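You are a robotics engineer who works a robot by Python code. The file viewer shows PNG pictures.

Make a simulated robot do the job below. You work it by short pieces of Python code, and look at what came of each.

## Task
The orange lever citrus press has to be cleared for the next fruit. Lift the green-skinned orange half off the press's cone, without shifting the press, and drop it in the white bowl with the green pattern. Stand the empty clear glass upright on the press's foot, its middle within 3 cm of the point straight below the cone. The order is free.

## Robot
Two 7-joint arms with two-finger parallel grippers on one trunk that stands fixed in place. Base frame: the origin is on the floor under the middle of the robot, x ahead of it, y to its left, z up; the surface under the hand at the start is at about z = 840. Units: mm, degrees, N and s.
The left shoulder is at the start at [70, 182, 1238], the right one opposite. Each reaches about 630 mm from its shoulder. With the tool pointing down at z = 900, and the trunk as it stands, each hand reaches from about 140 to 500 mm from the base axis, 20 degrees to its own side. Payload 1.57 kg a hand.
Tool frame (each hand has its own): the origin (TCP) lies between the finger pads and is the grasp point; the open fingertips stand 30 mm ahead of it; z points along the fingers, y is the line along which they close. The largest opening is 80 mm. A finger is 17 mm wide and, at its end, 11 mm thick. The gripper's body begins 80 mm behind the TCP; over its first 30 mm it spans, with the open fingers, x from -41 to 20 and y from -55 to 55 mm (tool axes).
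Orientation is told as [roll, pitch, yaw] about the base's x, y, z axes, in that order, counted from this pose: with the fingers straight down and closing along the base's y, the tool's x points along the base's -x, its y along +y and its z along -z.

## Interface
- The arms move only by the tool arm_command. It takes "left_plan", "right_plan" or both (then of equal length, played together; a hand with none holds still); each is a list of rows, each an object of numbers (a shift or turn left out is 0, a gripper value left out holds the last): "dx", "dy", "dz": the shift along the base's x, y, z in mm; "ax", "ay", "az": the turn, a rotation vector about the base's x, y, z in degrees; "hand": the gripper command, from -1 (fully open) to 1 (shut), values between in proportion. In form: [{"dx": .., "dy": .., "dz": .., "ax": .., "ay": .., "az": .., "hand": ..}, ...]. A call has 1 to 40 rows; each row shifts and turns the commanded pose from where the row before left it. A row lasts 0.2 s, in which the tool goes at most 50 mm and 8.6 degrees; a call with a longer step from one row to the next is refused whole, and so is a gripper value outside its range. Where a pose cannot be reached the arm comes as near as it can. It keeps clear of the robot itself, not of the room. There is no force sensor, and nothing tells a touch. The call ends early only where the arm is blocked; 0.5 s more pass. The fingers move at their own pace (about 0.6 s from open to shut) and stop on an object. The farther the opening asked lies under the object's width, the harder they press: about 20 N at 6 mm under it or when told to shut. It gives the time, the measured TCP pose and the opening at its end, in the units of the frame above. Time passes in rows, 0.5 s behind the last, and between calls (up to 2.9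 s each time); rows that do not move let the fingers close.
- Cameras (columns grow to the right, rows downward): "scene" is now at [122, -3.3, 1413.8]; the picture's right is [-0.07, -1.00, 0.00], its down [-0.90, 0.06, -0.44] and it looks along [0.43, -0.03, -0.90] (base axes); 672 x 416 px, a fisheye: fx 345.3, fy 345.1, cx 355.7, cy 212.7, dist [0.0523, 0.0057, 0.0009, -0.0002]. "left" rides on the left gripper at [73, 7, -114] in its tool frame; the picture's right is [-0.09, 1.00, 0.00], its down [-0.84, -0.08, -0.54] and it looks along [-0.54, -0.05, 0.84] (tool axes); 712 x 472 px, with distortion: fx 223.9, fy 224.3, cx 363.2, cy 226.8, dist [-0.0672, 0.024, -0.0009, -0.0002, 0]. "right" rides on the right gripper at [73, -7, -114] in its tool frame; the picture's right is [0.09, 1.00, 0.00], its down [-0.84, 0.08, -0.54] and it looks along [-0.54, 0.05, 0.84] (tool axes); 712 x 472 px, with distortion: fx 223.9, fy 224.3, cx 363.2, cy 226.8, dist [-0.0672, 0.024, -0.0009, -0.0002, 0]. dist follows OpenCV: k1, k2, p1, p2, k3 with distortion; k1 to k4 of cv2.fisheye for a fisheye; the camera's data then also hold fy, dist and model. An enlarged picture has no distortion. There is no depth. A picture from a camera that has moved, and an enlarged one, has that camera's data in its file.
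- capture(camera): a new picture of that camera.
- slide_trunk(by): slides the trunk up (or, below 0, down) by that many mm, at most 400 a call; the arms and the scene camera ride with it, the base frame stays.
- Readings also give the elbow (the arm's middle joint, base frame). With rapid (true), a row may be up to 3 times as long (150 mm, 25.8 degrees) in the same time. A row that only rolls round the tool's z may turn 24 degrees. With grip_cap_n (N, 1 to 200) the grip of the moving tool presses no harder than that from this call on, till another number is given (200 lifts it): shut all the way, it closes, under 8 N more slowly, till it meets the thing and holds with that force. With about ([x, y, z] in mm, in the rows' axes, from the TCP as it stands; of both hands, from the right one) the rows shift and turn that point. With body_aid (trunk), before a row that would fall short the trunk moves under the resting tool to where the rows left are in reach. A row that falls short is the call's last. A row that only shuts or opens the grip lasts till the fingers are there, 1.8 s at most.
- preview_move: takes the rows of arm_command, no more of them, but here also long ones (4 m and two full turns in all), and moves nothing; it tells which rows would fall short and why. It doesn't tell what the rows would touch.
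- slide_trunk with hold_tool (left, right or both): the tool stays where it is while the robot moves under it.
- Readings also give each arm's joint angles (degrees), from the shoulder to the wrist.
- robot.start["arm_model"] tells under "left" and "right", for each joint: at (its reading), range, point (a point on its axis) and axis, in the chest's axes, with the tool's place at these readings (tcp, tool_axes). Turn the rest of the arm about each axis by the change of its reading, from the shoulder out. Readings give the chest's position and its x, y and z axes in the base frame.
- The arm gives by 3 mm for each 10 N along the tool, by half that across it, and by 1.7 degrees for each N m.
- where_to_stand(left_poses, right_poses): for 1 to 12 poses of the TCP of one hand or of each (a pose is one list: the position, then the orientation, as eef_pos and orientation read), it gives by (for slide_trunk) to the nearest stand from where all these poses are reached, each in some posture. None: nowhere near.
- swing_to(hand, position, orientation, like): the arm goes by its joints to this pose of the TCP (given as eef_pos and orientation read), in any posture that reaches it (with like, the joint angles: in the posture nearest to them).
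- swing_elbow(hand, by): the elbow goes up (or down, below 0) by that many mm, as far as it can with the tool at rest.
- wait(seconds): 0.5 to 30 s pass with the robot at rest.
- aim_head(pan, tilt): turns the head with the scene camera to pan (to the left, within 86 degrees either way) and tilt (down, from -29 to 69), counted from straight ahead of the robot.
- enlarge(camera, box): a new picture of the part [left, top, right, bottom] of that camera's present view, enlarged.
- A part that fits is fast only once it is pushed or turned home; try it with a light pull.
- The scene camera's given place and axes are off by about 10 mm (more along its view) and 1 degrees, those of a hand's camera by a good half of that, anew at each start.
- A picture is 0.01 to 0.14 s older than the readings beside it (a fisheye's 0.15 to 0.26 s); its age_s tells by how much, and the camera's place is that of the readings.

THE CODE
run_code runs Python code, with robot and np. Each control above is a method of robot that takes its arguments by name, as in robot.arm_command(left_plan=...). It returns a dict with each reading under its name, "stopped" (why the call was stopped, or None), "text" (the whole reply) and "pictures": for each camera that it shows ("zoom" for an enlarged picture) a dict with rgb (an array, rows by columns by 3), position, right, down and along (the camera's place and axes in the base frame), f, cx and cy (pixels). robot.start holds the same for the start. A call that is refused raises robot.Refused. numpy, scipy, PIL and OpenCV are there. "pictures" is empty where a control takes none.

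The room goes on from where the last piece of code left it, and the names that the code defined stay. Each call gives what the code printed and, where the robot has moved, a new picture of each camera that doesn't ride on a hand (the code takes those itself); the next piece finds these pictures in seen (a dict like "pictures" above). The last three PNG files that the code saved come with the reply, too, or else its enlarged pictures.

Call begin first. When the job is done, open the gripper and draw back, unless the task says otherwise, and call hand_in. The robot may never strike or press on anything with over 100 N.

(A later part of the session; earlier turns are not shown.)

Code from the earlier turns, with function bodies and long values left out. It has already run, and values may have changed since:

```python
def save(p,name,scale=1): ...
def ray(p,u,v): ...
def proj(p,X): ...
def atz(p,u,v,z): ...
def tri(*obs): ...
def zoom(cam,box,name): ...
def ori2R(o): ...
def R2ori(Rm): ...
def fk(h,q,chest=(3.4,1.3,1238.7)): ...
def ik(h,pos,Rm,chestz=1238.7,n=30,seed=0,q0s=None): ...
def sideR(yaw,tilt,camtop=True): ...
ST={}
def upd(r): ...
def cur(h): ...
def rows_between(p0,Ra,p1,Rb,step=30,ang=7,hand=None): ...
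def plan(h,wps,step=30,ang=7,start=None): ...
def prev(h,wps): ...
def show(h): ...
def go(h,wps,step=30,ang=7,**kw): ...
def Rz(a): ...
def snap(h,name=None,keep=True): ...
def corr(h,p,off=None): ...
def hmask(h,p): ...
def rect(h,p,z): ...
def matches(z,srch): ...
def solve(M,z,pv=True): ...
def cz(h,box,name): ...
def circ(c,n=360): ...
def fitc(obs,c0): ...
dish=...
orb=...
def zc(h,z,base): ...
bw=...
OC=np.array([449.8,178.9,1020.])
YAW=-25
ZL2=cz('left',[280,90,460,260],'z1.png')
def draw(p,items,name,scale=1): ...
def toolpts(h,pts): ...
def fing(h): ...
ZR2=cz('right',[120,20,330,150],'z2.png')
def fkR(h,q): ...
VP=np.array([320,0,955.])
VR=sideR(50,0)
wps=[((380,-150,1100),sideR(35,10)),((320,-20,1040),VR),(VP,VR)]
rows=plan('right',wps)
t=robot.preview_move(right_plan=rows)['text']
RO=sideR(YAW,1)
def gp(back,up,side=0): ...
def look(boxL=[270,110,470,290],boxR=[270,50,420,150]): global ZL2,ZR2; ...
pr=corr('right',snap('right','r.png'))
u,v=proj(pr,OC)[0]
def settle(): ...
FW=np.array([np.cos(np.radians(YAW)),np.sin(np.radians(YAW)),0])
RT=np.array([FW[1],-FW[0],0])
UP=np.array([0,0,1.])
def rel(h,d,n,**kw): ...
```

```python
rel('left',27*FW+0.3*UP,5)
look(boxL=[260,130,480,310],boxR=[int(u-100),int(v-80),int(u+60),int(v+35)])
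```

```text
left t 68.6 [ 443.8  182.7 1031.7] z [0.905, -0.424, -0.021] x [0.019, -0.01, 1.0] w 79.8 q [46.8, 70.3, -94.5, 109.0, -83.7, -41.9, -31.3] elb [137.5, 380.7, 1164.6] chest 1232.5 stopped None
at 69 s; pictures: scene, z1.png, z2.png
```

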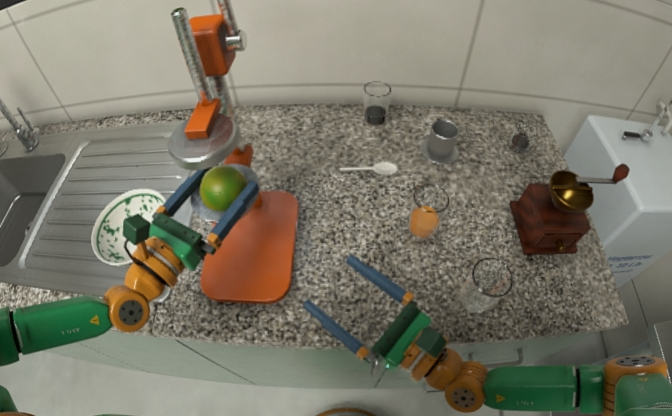

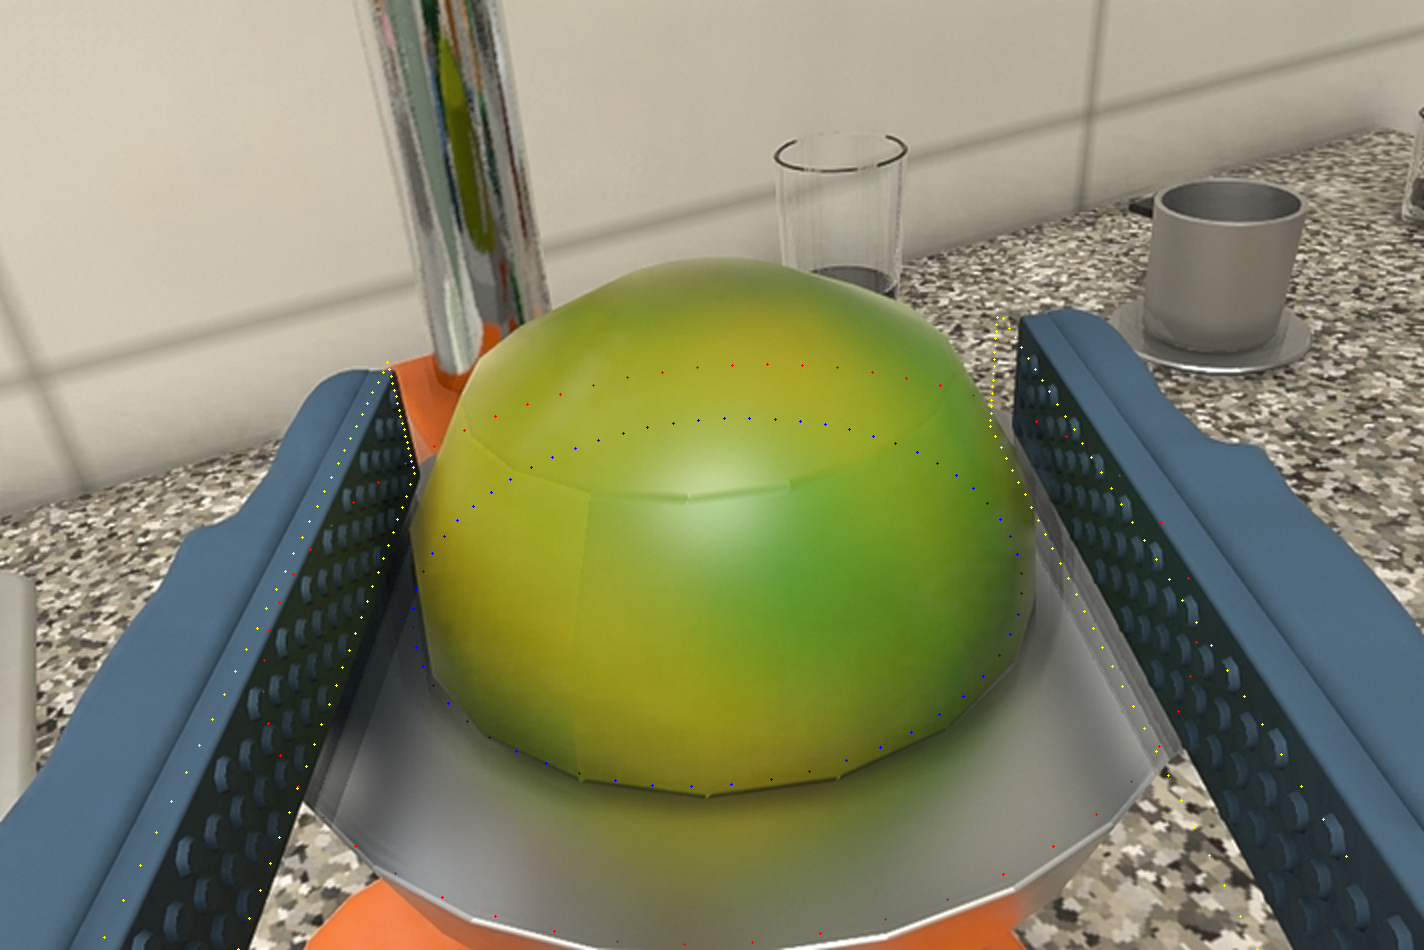

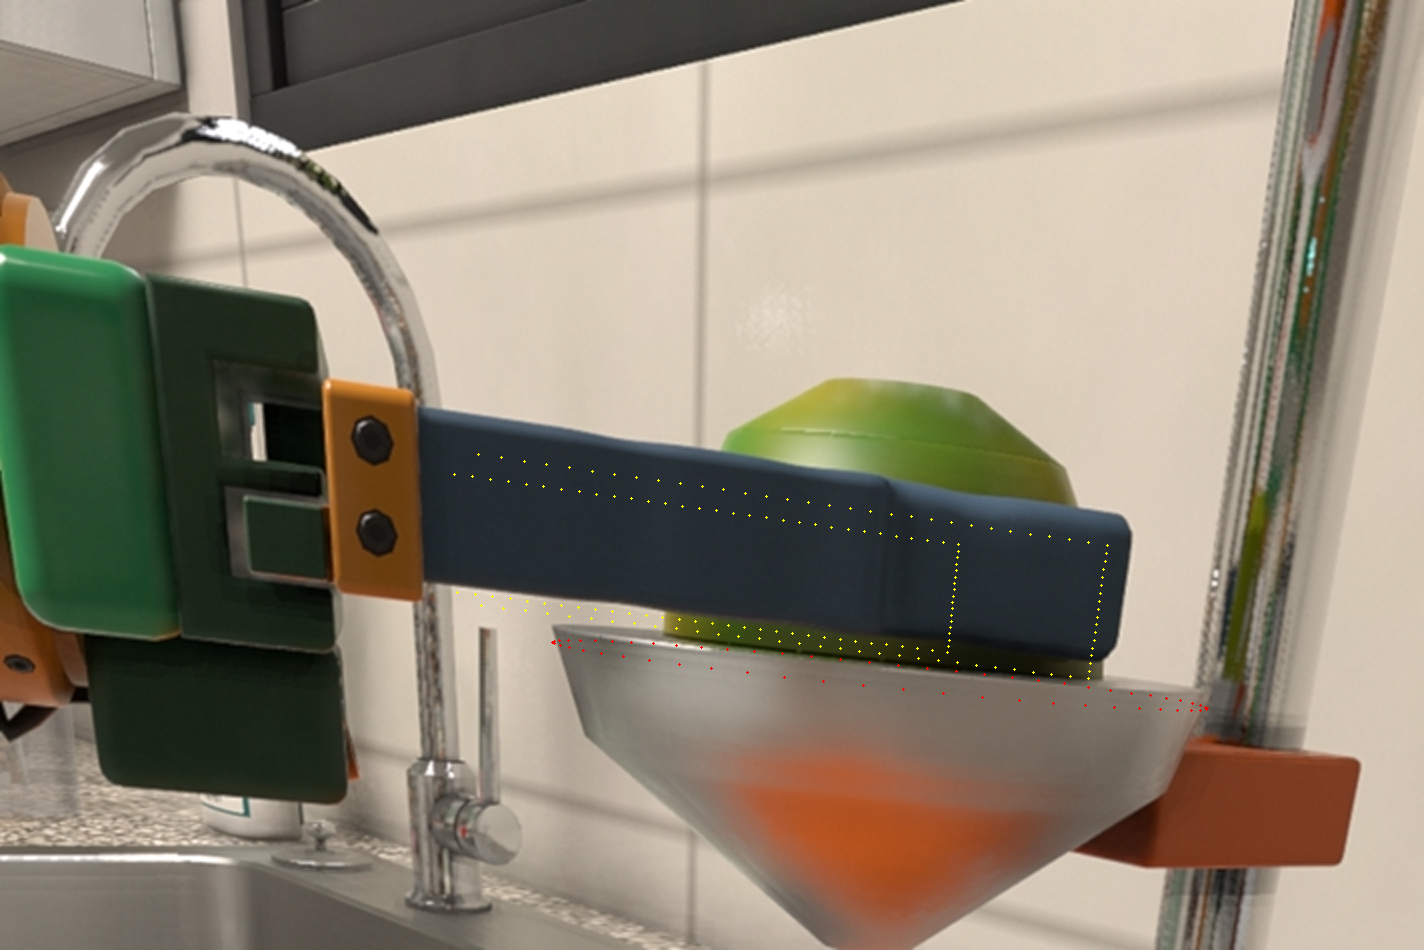

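```python
r=upd(robot.arm_command(left_plan=[{'hand':1},{},{}],grip_cap_n=12));show('left')
if 66<ST['left_width']<78:
    rel('left',20*UP,6)
look(boxL=[260,130,480,310],boxR=[int(u-90),int(v-92),int(u+70),int(v+20)])
```

```text
left t 69.7 [ 444.1  182.7 1031.9] z [0.906, -0.423, -0.016] x [0.014, -0.008, 1.0] w 71.9 q [46.7, 70.2, -94.4, 108.8, -84.1, -42.2, -30.9] elb [137.5, 380.7, 1164.6] chest 1232.4 stopped None
left t 71.7 [ 444.4  182.5 1052.4] z [0.905, -0.426, -0.016] x [0.014, -0.008, 1.0] w 71.9 q [48.4, 73.3, -92.8, 113.5, -80.4, -39.5, -33.9] elb [131.8, 385.6, 1175.3] chest 1232.5 stopped None
at 72 s; pictures: scene, z1.png, z2.png
```

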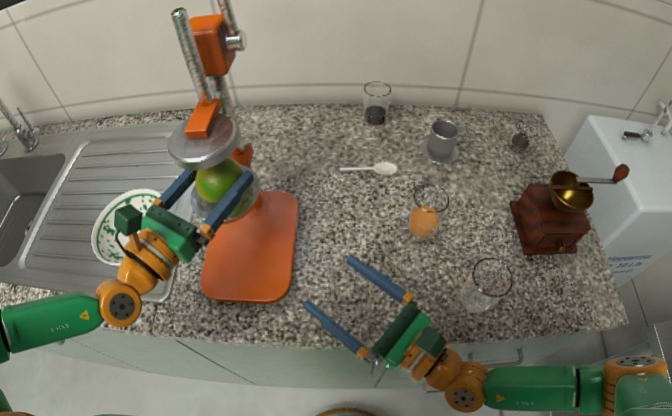

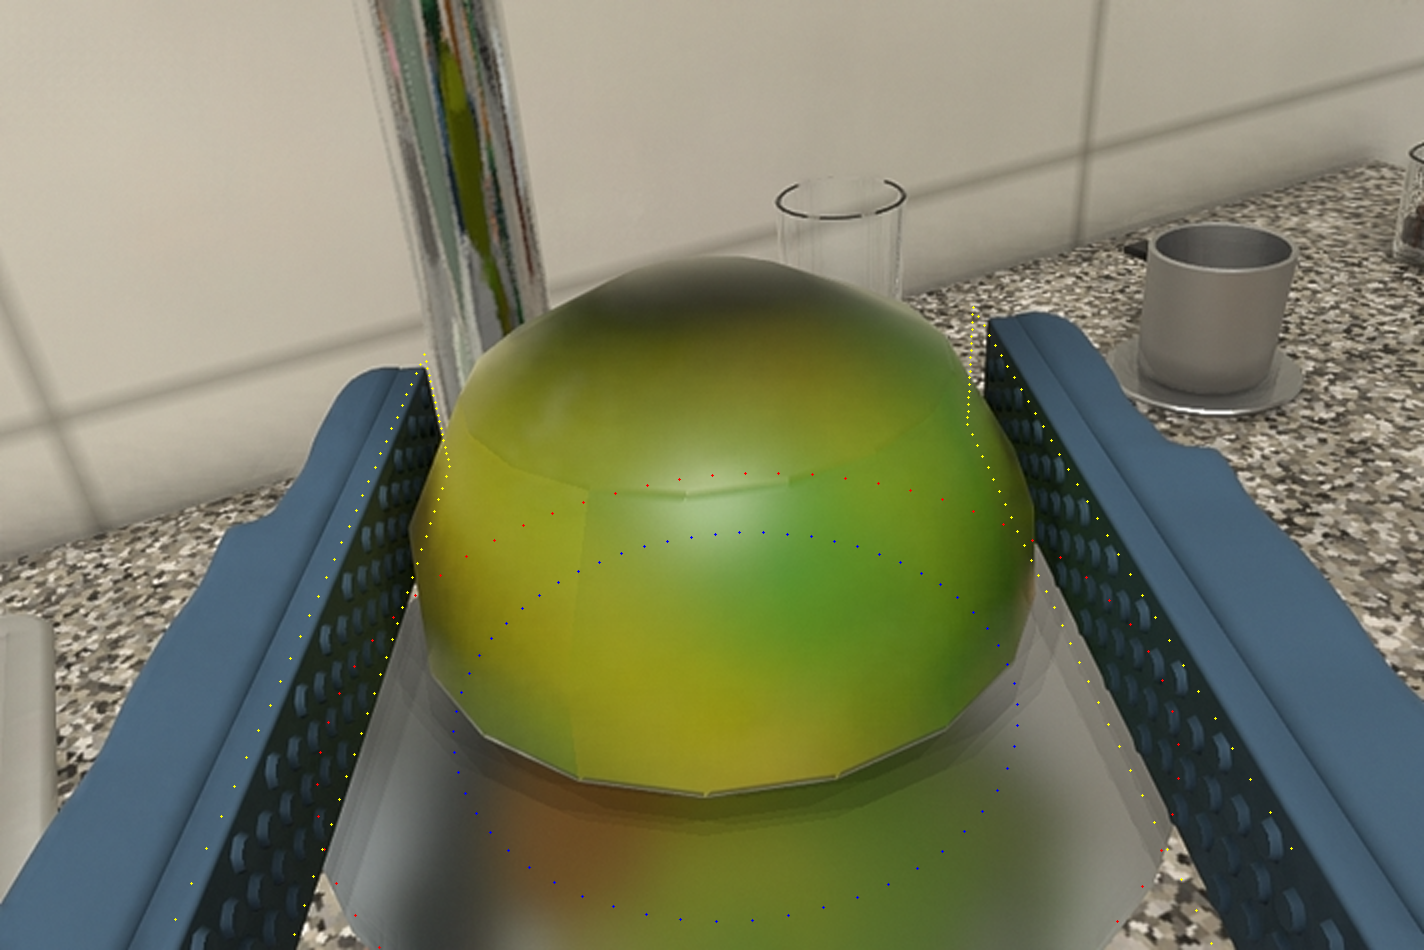

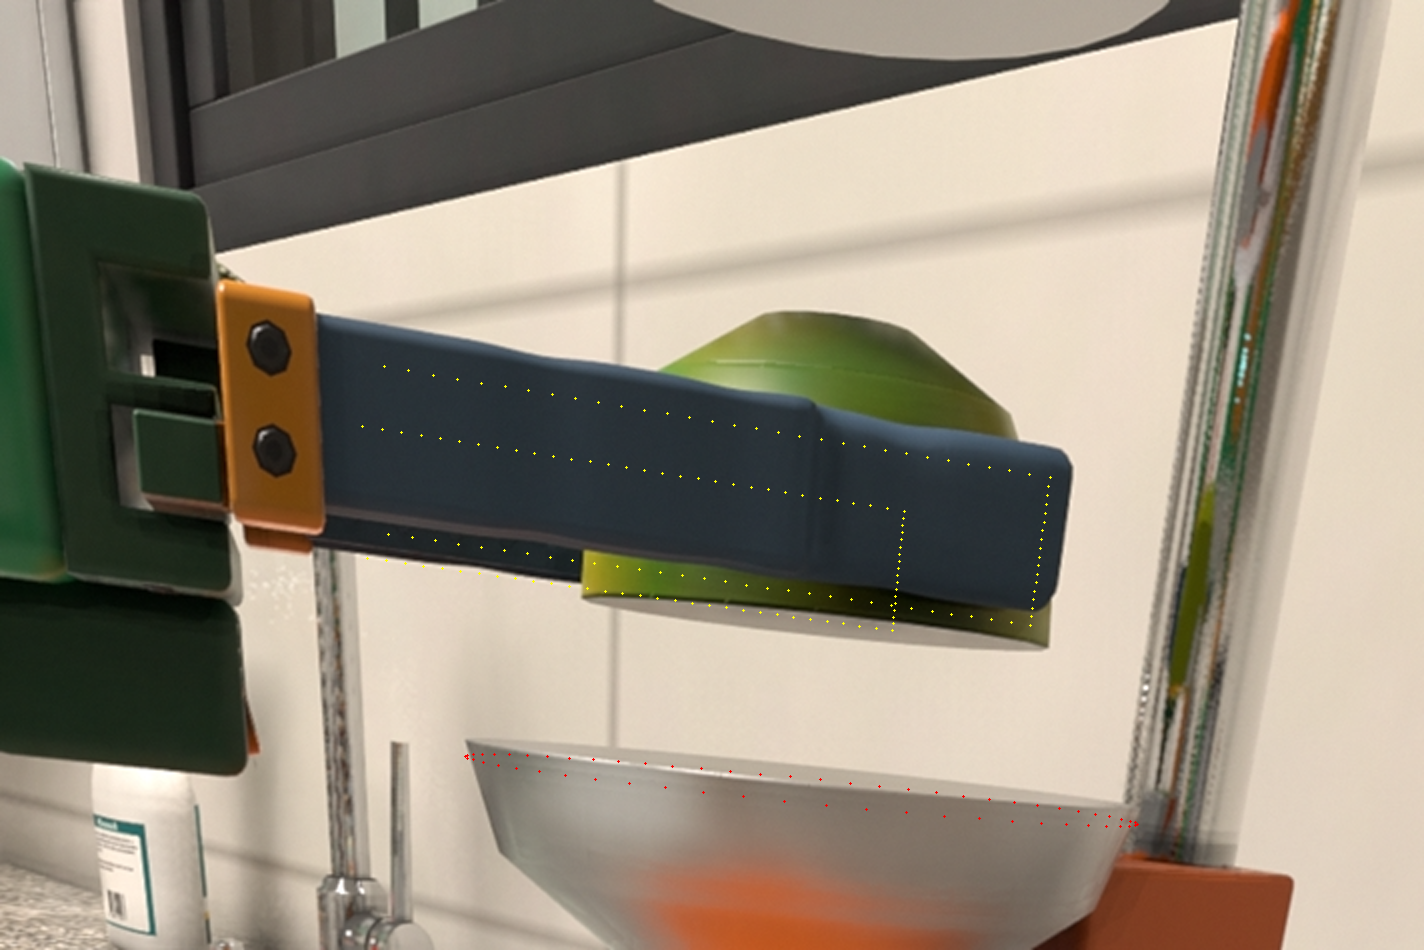

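```python
rel('left',8*UP,2)
rel('left',-115*FW,10)
BC=np.array([457.3,420.,0]);RB=sideR(15,42)
wps=[((350,310,1060),sideR(-15,8)),(BC+[-12,-3,1010],sideR(10,35)),(BC+[-5,-1,965],RB)]
rows=plan('left',wps+[(BC+[-5,-1,910],RB)],20,4);t=robot.preview_move(left_plan=rows)['text'];print(len(rows),t)
_=snap('left','l.png',keep=False)
```

```text
left t 73.1 [ 443.6  181.9 1061.8] z [0.905, -0.426, -0.016] x [0.014, -0.008, 1.0] w 71.9 q [49.3, 74.6, -92.1, 115.7, -78.3, -38.4, -35.6] elb [129.9, 386.0, 1180.0] chest 1232.5 stopped None
left t 76.0 [ 340.2  231.5 1061. ] z [0.905, -0.424, -0.016] x [0.014, -0.008, 1.0] w 71.9 q [36.7, 96.4, -100.6, 126.1, -102.6, -54.7, -20.5] elb [62.7, 401.7, 1231.5] chest 1231.6 stopped None
20 every row is in reach
at 76 s; pictures: scene, l.png
```

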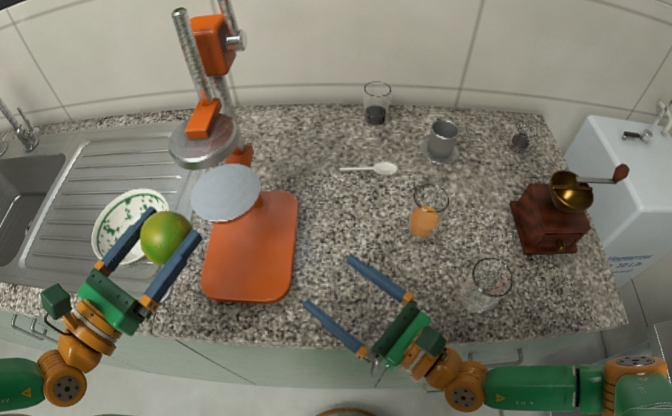

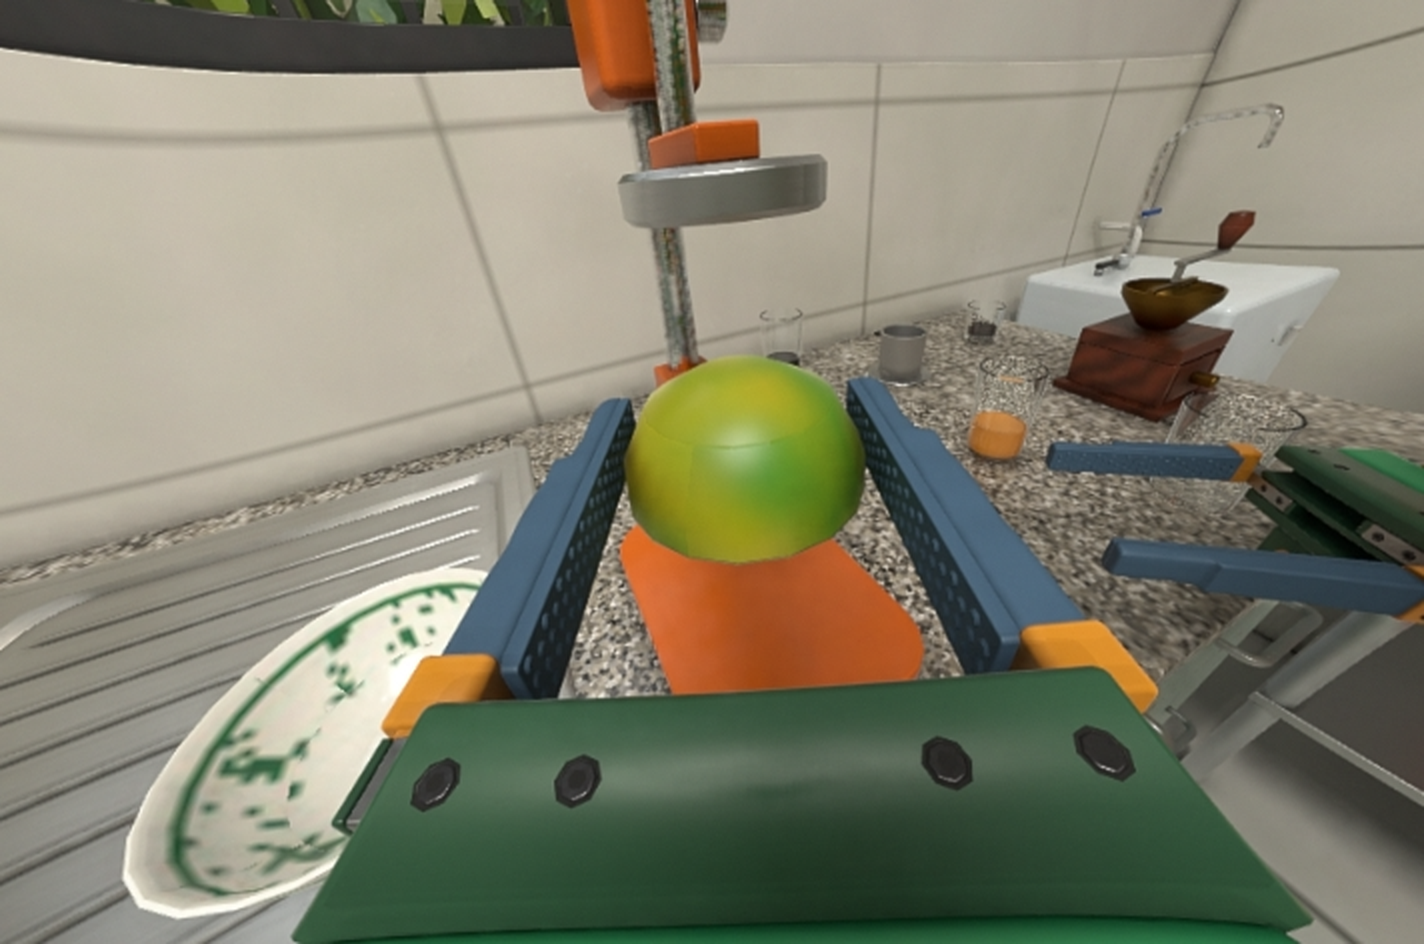

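```python
go('left',wps,20,4);settle()
pl=corr('left',snap('left',keep=False));draw(pl,[(circ(bw,90),(255,0,0))],'l.png',2)
pr=corr('right',snap('right',keep=False));ub,vb=proj(pr,[457,420,910])[0];print(ub,vb)
Zb=cz('right',[int(ub-65),int(vb-55),int(ub+55),int(vb+45)],'z2.png')
```

```text
left t 79.9 [451.6 421.  964.8] z [0.719, 0.188, -0.669] x [0.646, 0.175, 0.743] w 71.9 q [30.6, 78.6, -53.6, 91.0, 37.7, -29.4, -124.5] elb [113.4, 394.3, 1188.0] chest 1230.6 stopped None
291.18130787020436 140.26305180530977
at 80 s; pictures: scene, l.png, z2.png
```

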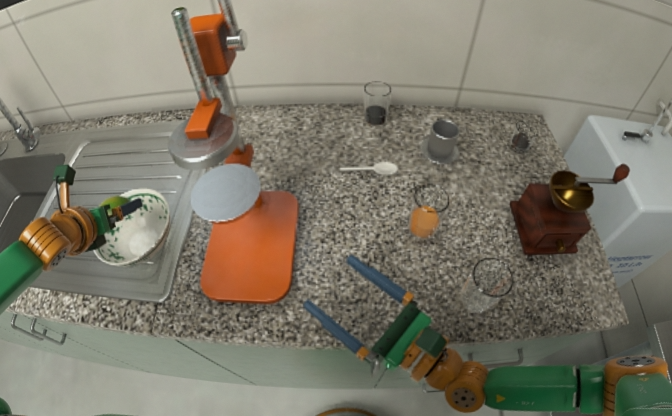

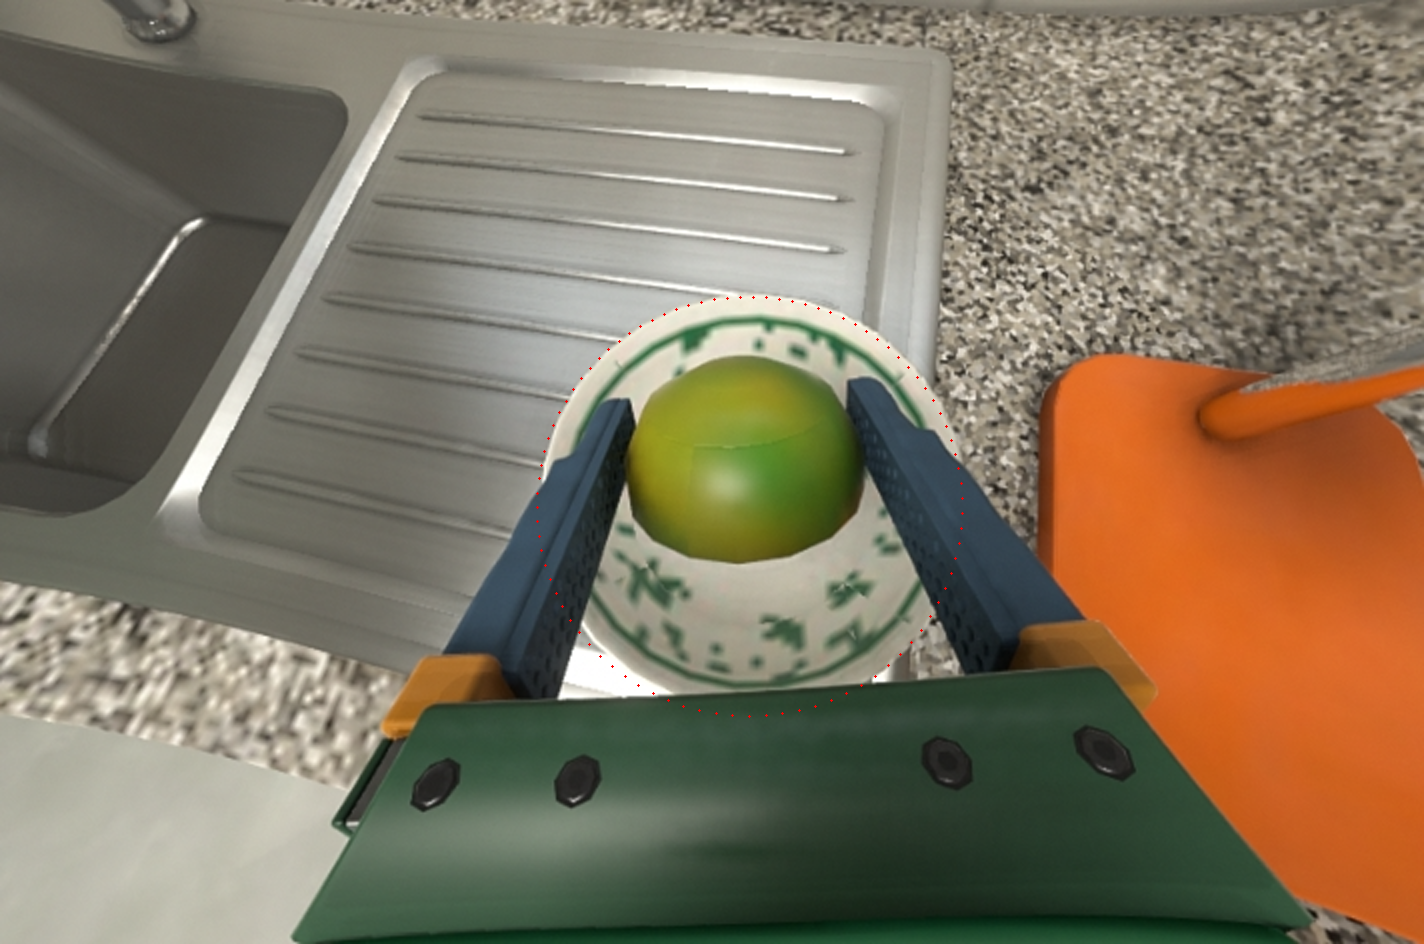

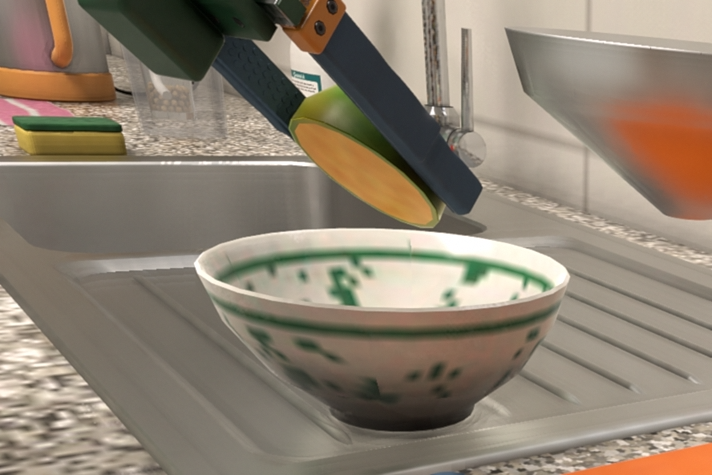

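```python
rel('left',np.array([-1,-1,-58.]),7)
_=snap('left','l.png',keep=False)
Zb=cz('right',[int(ub-65),int(vb-55),int(ub+55),int(vb+45)],'z2.png')
```

```text
left t 82.9 [450.9 419.6 906.9] z [0.717, 0.189, -0.67] x [0.647, 0.176, 0.742] w 71.9 q [24.8, 67.5, -53.5, 77.5, 25.3, -21.4, -118.9] elb [122.8, 376.3, 1153.2] chest 1237.9 stopped None
at 83 s; pictures: scene, l.png, z2.png
```

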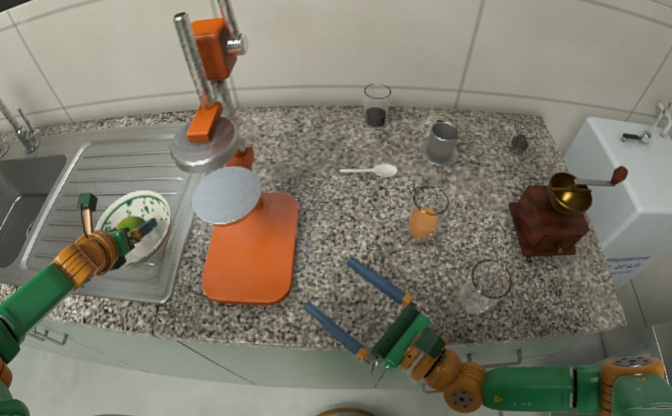

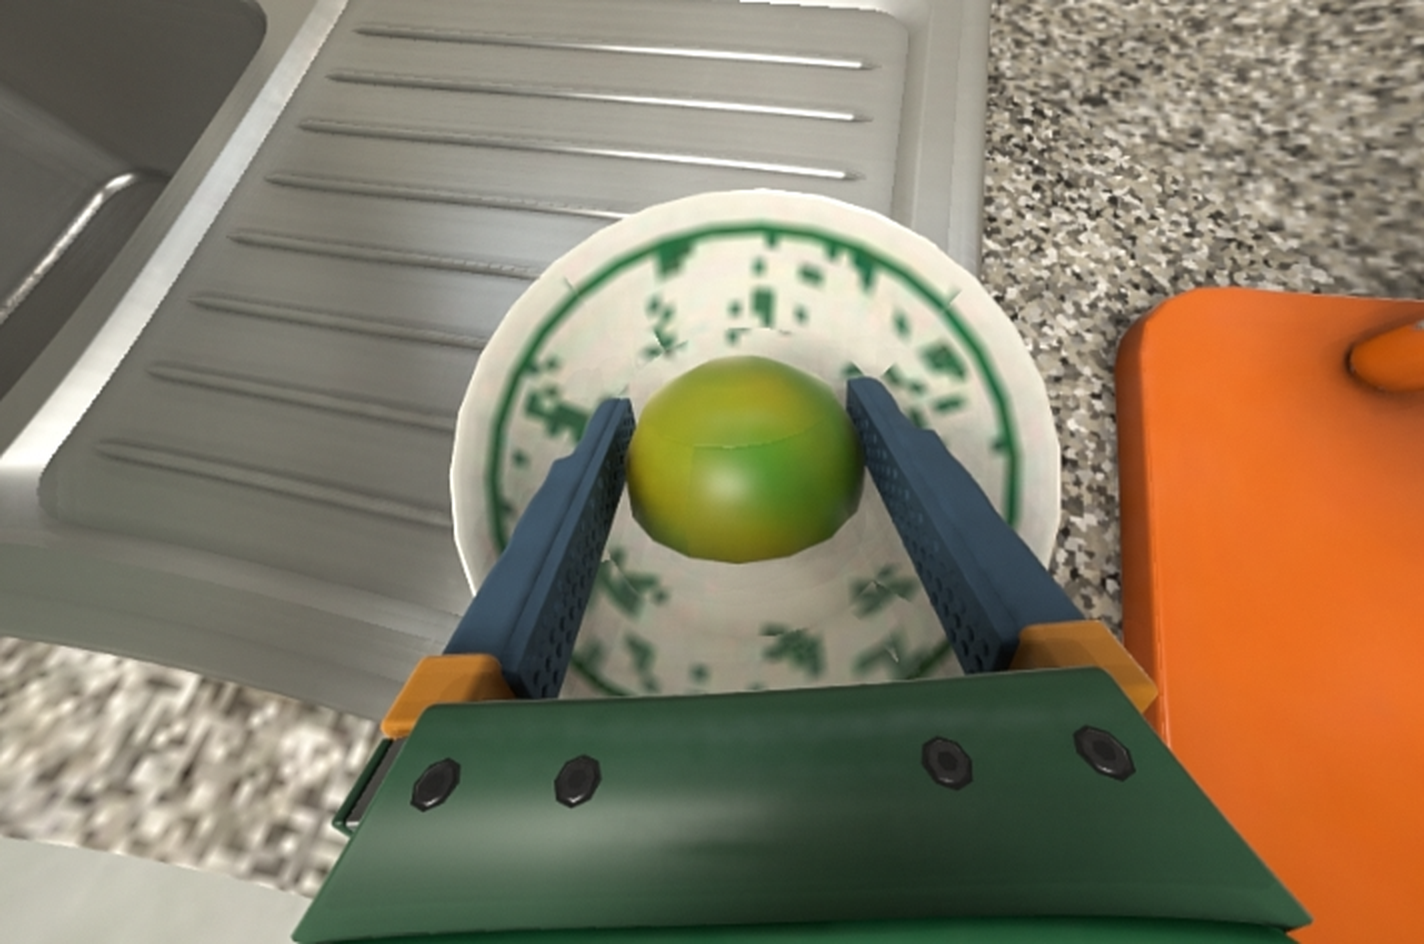

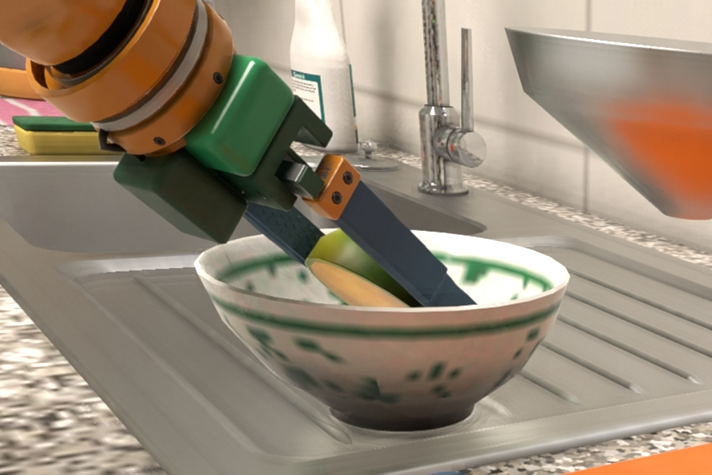

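```python
r=upd(robot.arm_command(left_plan=[{'hand':-1},{},{},{}]));show('left')
_=snap('left','l0.png',keep=False)
rel('left',np.array([-20,-5,110.]),8)
_=snap('left','l.png',keep=False)
```

```text
left t 84.0 [450.5 419.6 906.7] z [0.718, 0.188, -0.67] x [0.647, 0.176, 0.742] w 80.1 q [24.9, 67.5, -53.7, 77.4, 25.6, -21.3, -119.1] elb [122.8, 376.3, 1153.2] chest 1237.9 stopped None
left t 86.5 [ 430.8  414.4 1016.7] z [0.718, 0.188, -0.67] x [0.647, 0.176, 0.742] w 80.1 q [30.0, 90.2, -50.8, 104.0, 42.7, -33.1, -121.7] elb [91.9, 402.3, 1228.5] chest 1238.6 stopped None
at 87 s; pictures: scene, l0.png, l.png
```

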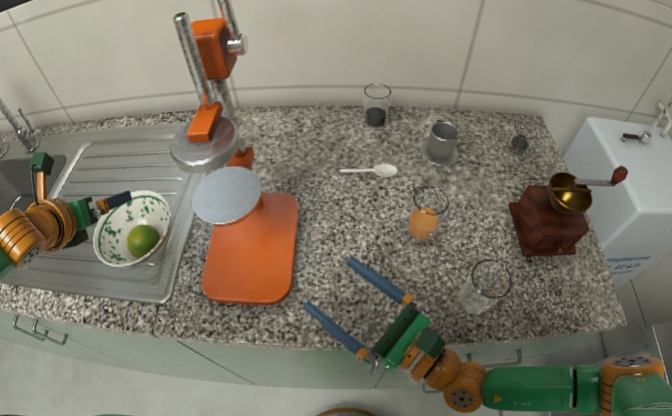

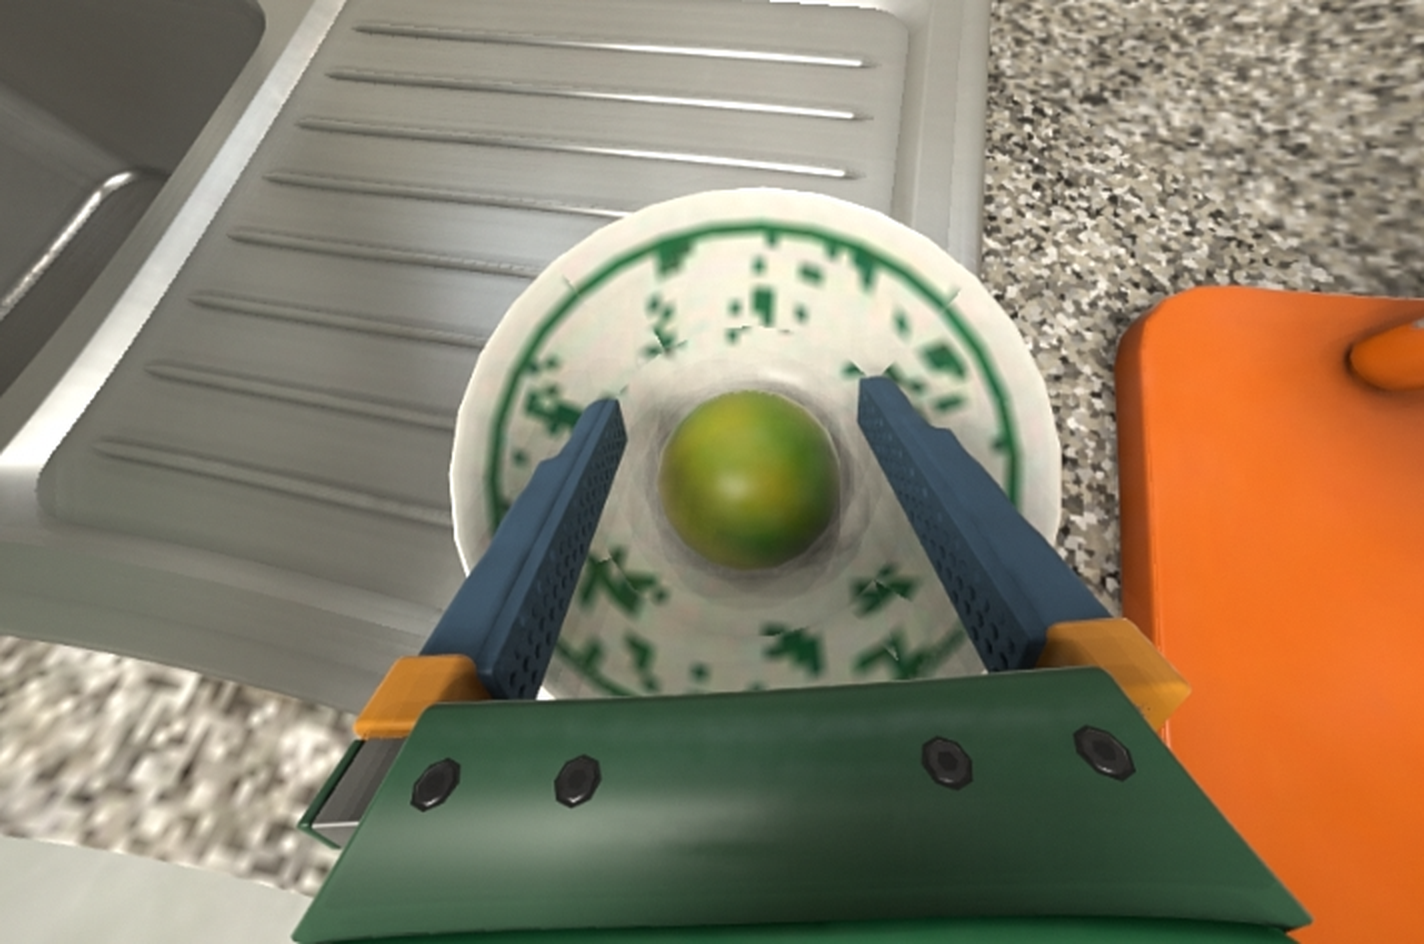

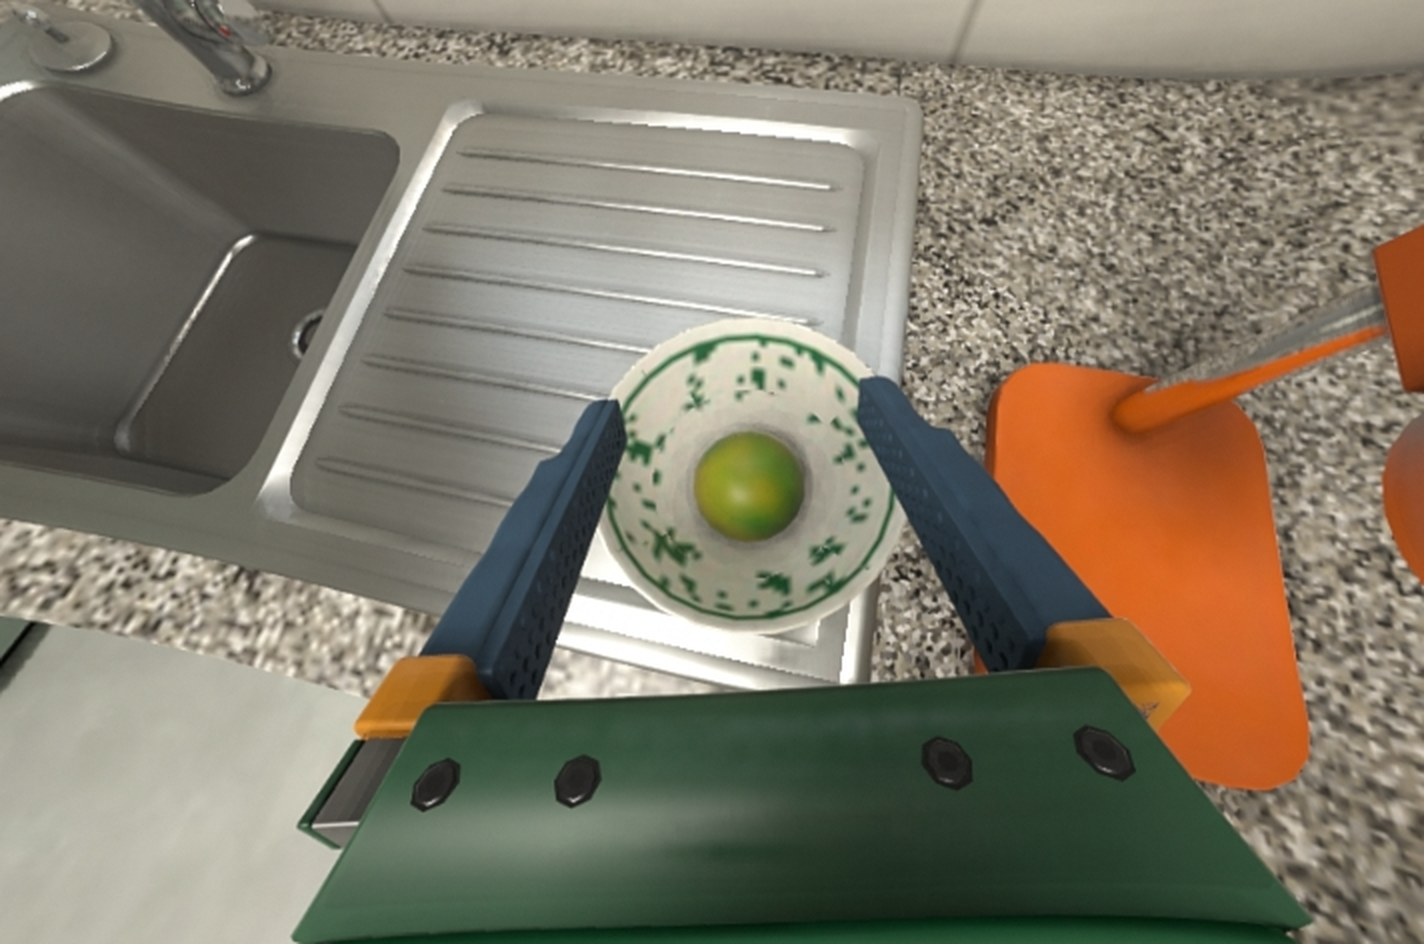

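```python
ZF=cz('right',[280,70,440,270],'z2.png')
ZG=cz('scene',[440,235,530,325],'z3.png')
draw(ZF,[(circ(dish,60),(255,0,0)),(np.array([[450,178.7,z] for z in range(840,1021,10)]),(0,255,0))],'z2.png',2)
print(proj(ZF,[[450,178.7,z] for z in (850,860,960,970,980)])*2)
```

```text
[[672.9 659.6]
 [674.5 635.3]
 [693.7 347.1]
 [696.  312.9]
 [698.3 277.6]]
at 87 s; pictures: z3.png, z2.png
```

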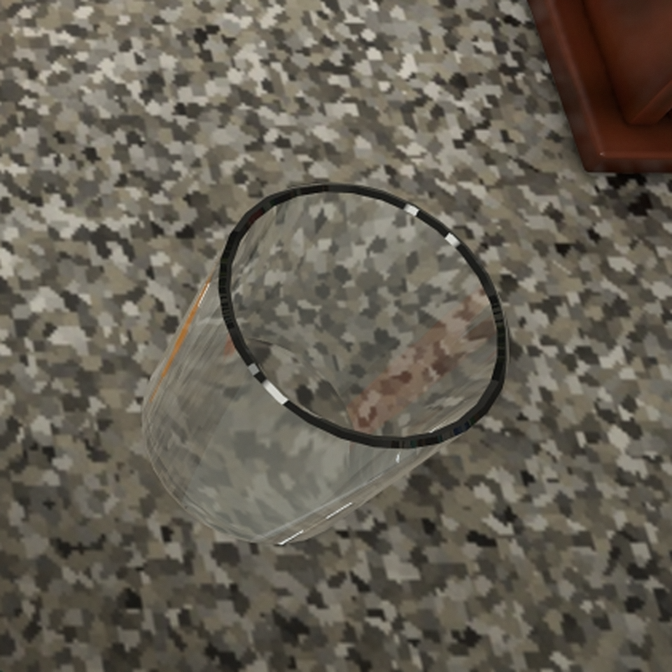

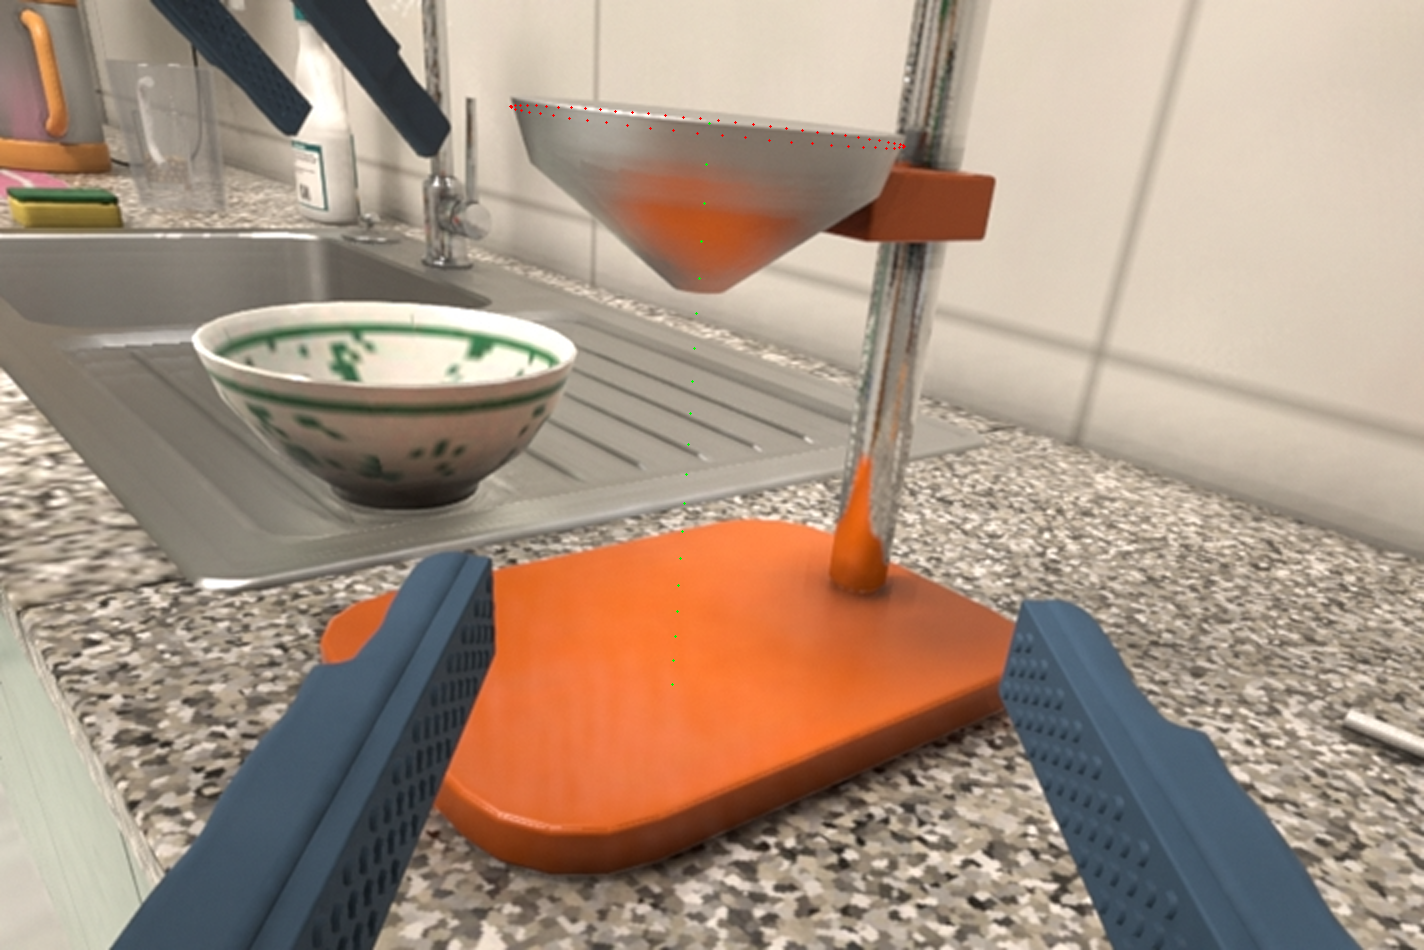

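```python
wl=[((390,420,1170),sideR(-10,25))];wr=[((330,-30,1060),sideR(48,5)),((340,-200,1130),sideR(25,12))]
for h,w in (('left',wl),('right',wr)):
    t=robot.preview_move(**{h+'_plan':plan(h,w)})['text'];print(h,t)
    if 'every row' in t: go(h,w,step=25,ang=5)
def P(pos,Rm): return list(map(float,pos))+list(map(float,R2ori(Rm)))
print(robot.where_to_stand(right_poses=[P((253,-279,910),sideR(20,8)),P((350,-243,895),sideR(20,8)),P((350,-40,920),sideR(40,8)),P((445,173,910),sideR(45,8))])['text'])
```

```text
left every row is in reach
left t 88.4 [ 389.1  421.2 1170.1] z [0.895, -0.153, -0.419] x [0.413, -0.072, 0.908] w 80.1 q [9.5, 132.1, -53.8, 101.3, 54.3, 35.4, -121.1] elb [61.1, 353.8, 1369.9] chest 1238.6 stopped None
right right hand would fall short: row 7, 8, 9, 10, 11 (row 7: joint 4 at its end (1 is at the shoulder); short by 26.0 mm and 4.0 degrees; the last pose is in reach with the trunk moved by 50.0 mm; with body_aid the robot looks for a place from which the rows are in reach)
by: -100.0
at 88 s; pictures: scene
```

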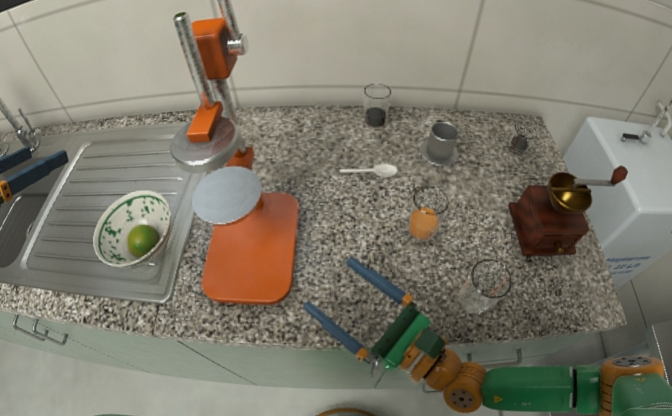

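```python
GY_=20;RG=sideR(GY_,8);GF=np.array([np.cos(np.radians(GY_)),np.sin(np.radians(GY_)),0]);GRt=np.array([GF[1],-GF[0],0])
GC=np.array([356.,-241,0])
wr=[((290,-60,995),sideR(42,6)),(GC-115*GF+[0,0,990],RG),(GC-115*GF+[0,0,930],RG)]
t=robot.preview_move(right_plan=plan('right',wr+[(GC-70*GF+[0,0,897],RG),(GC-5*GF+[0,0,895],RG)]))['text'];print(t)
if 'every row' in t: go('right',wr,step=22,ang=5);settle()
pr=corr('right',snap('right','r.png',keep=False));ug,vg=proj(pr,[356,-241,885])[0];print(ug,vg)
ZG2=cz('right',[int(ug-70),int(vg-70),int(ug+70),int(vg+60)],'z2.png')
```

```text
every row is in reach
right t 92.3 [ 249.  -280.2  931.3] z [0.932, 0.337, -0.134] x [0.127, 0.043, 0.991] w 80.0 q [-2.0, 74.7, -92.2, 91.2, -107.4, -80.9, -17.0] elb [67.3, -384.9, 1156.7] chest 1237.3 stopped None
364.0221380360431 188.46939309629113
at 93 s; pictures: scene, r.png, z2.png
```

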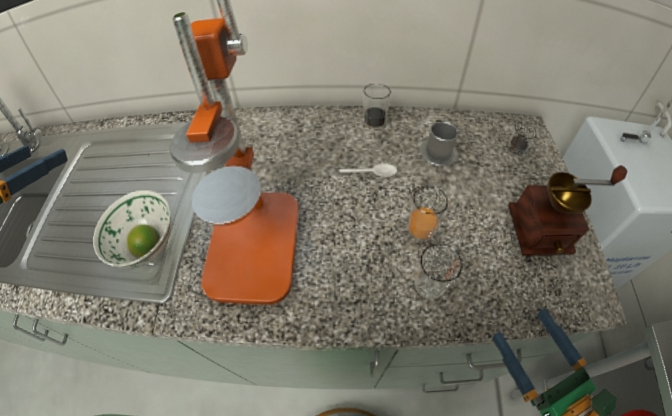

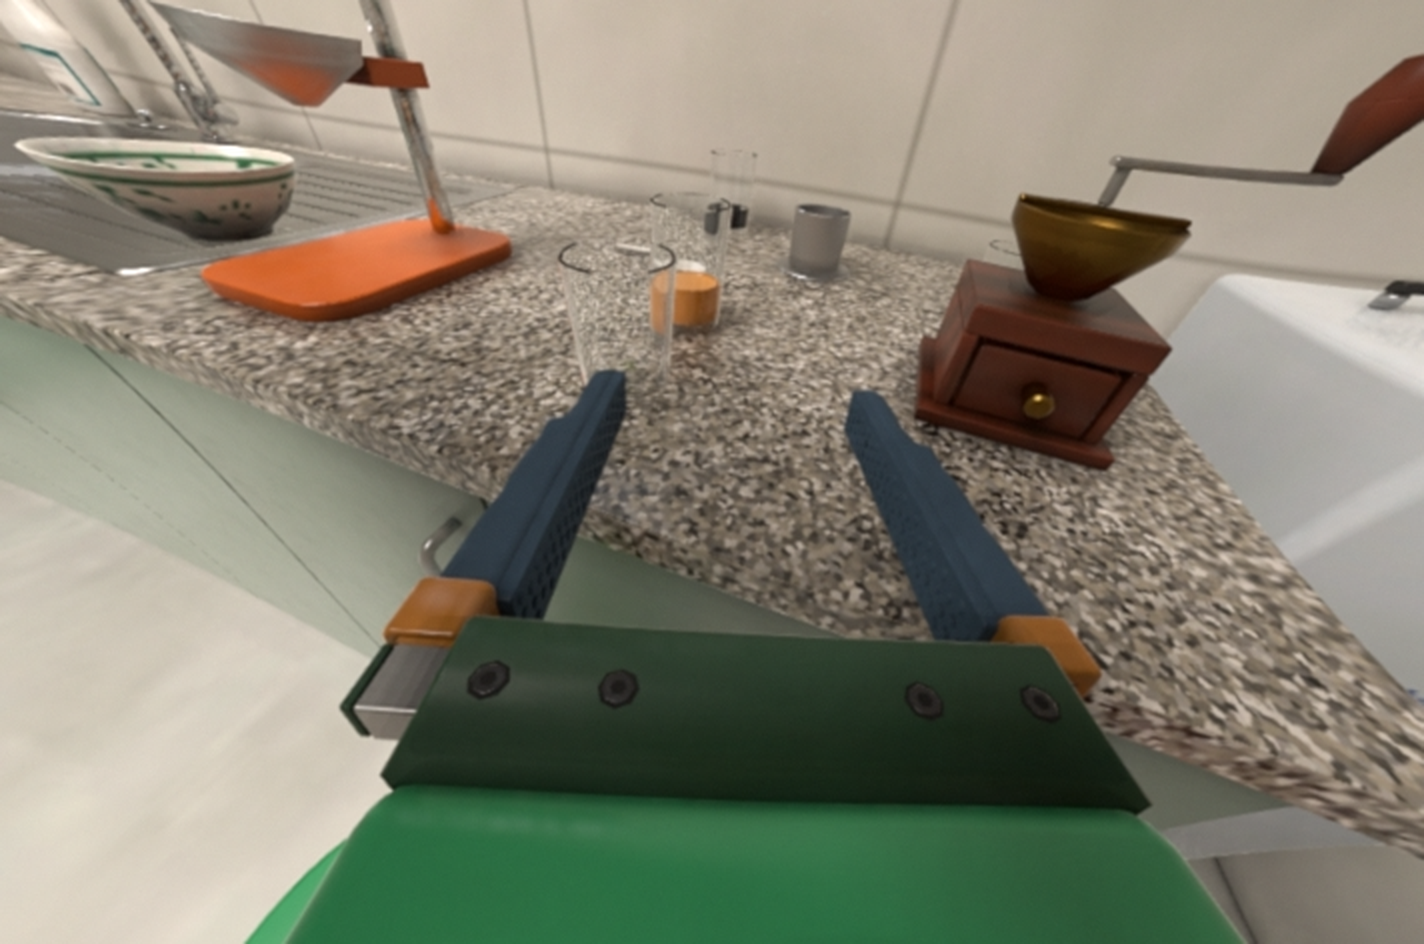

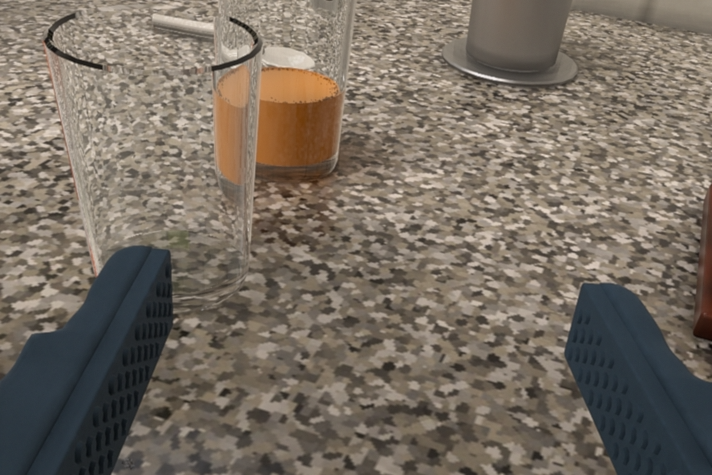

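```python
settle()
ZG=cz('scene',[385,180,505,310],'z3.png')
ZG2=cz('right',[255,95,375,215],'z2.png')
```

```text
at 93 s; pictures: scene, z3.png, z2.png
```

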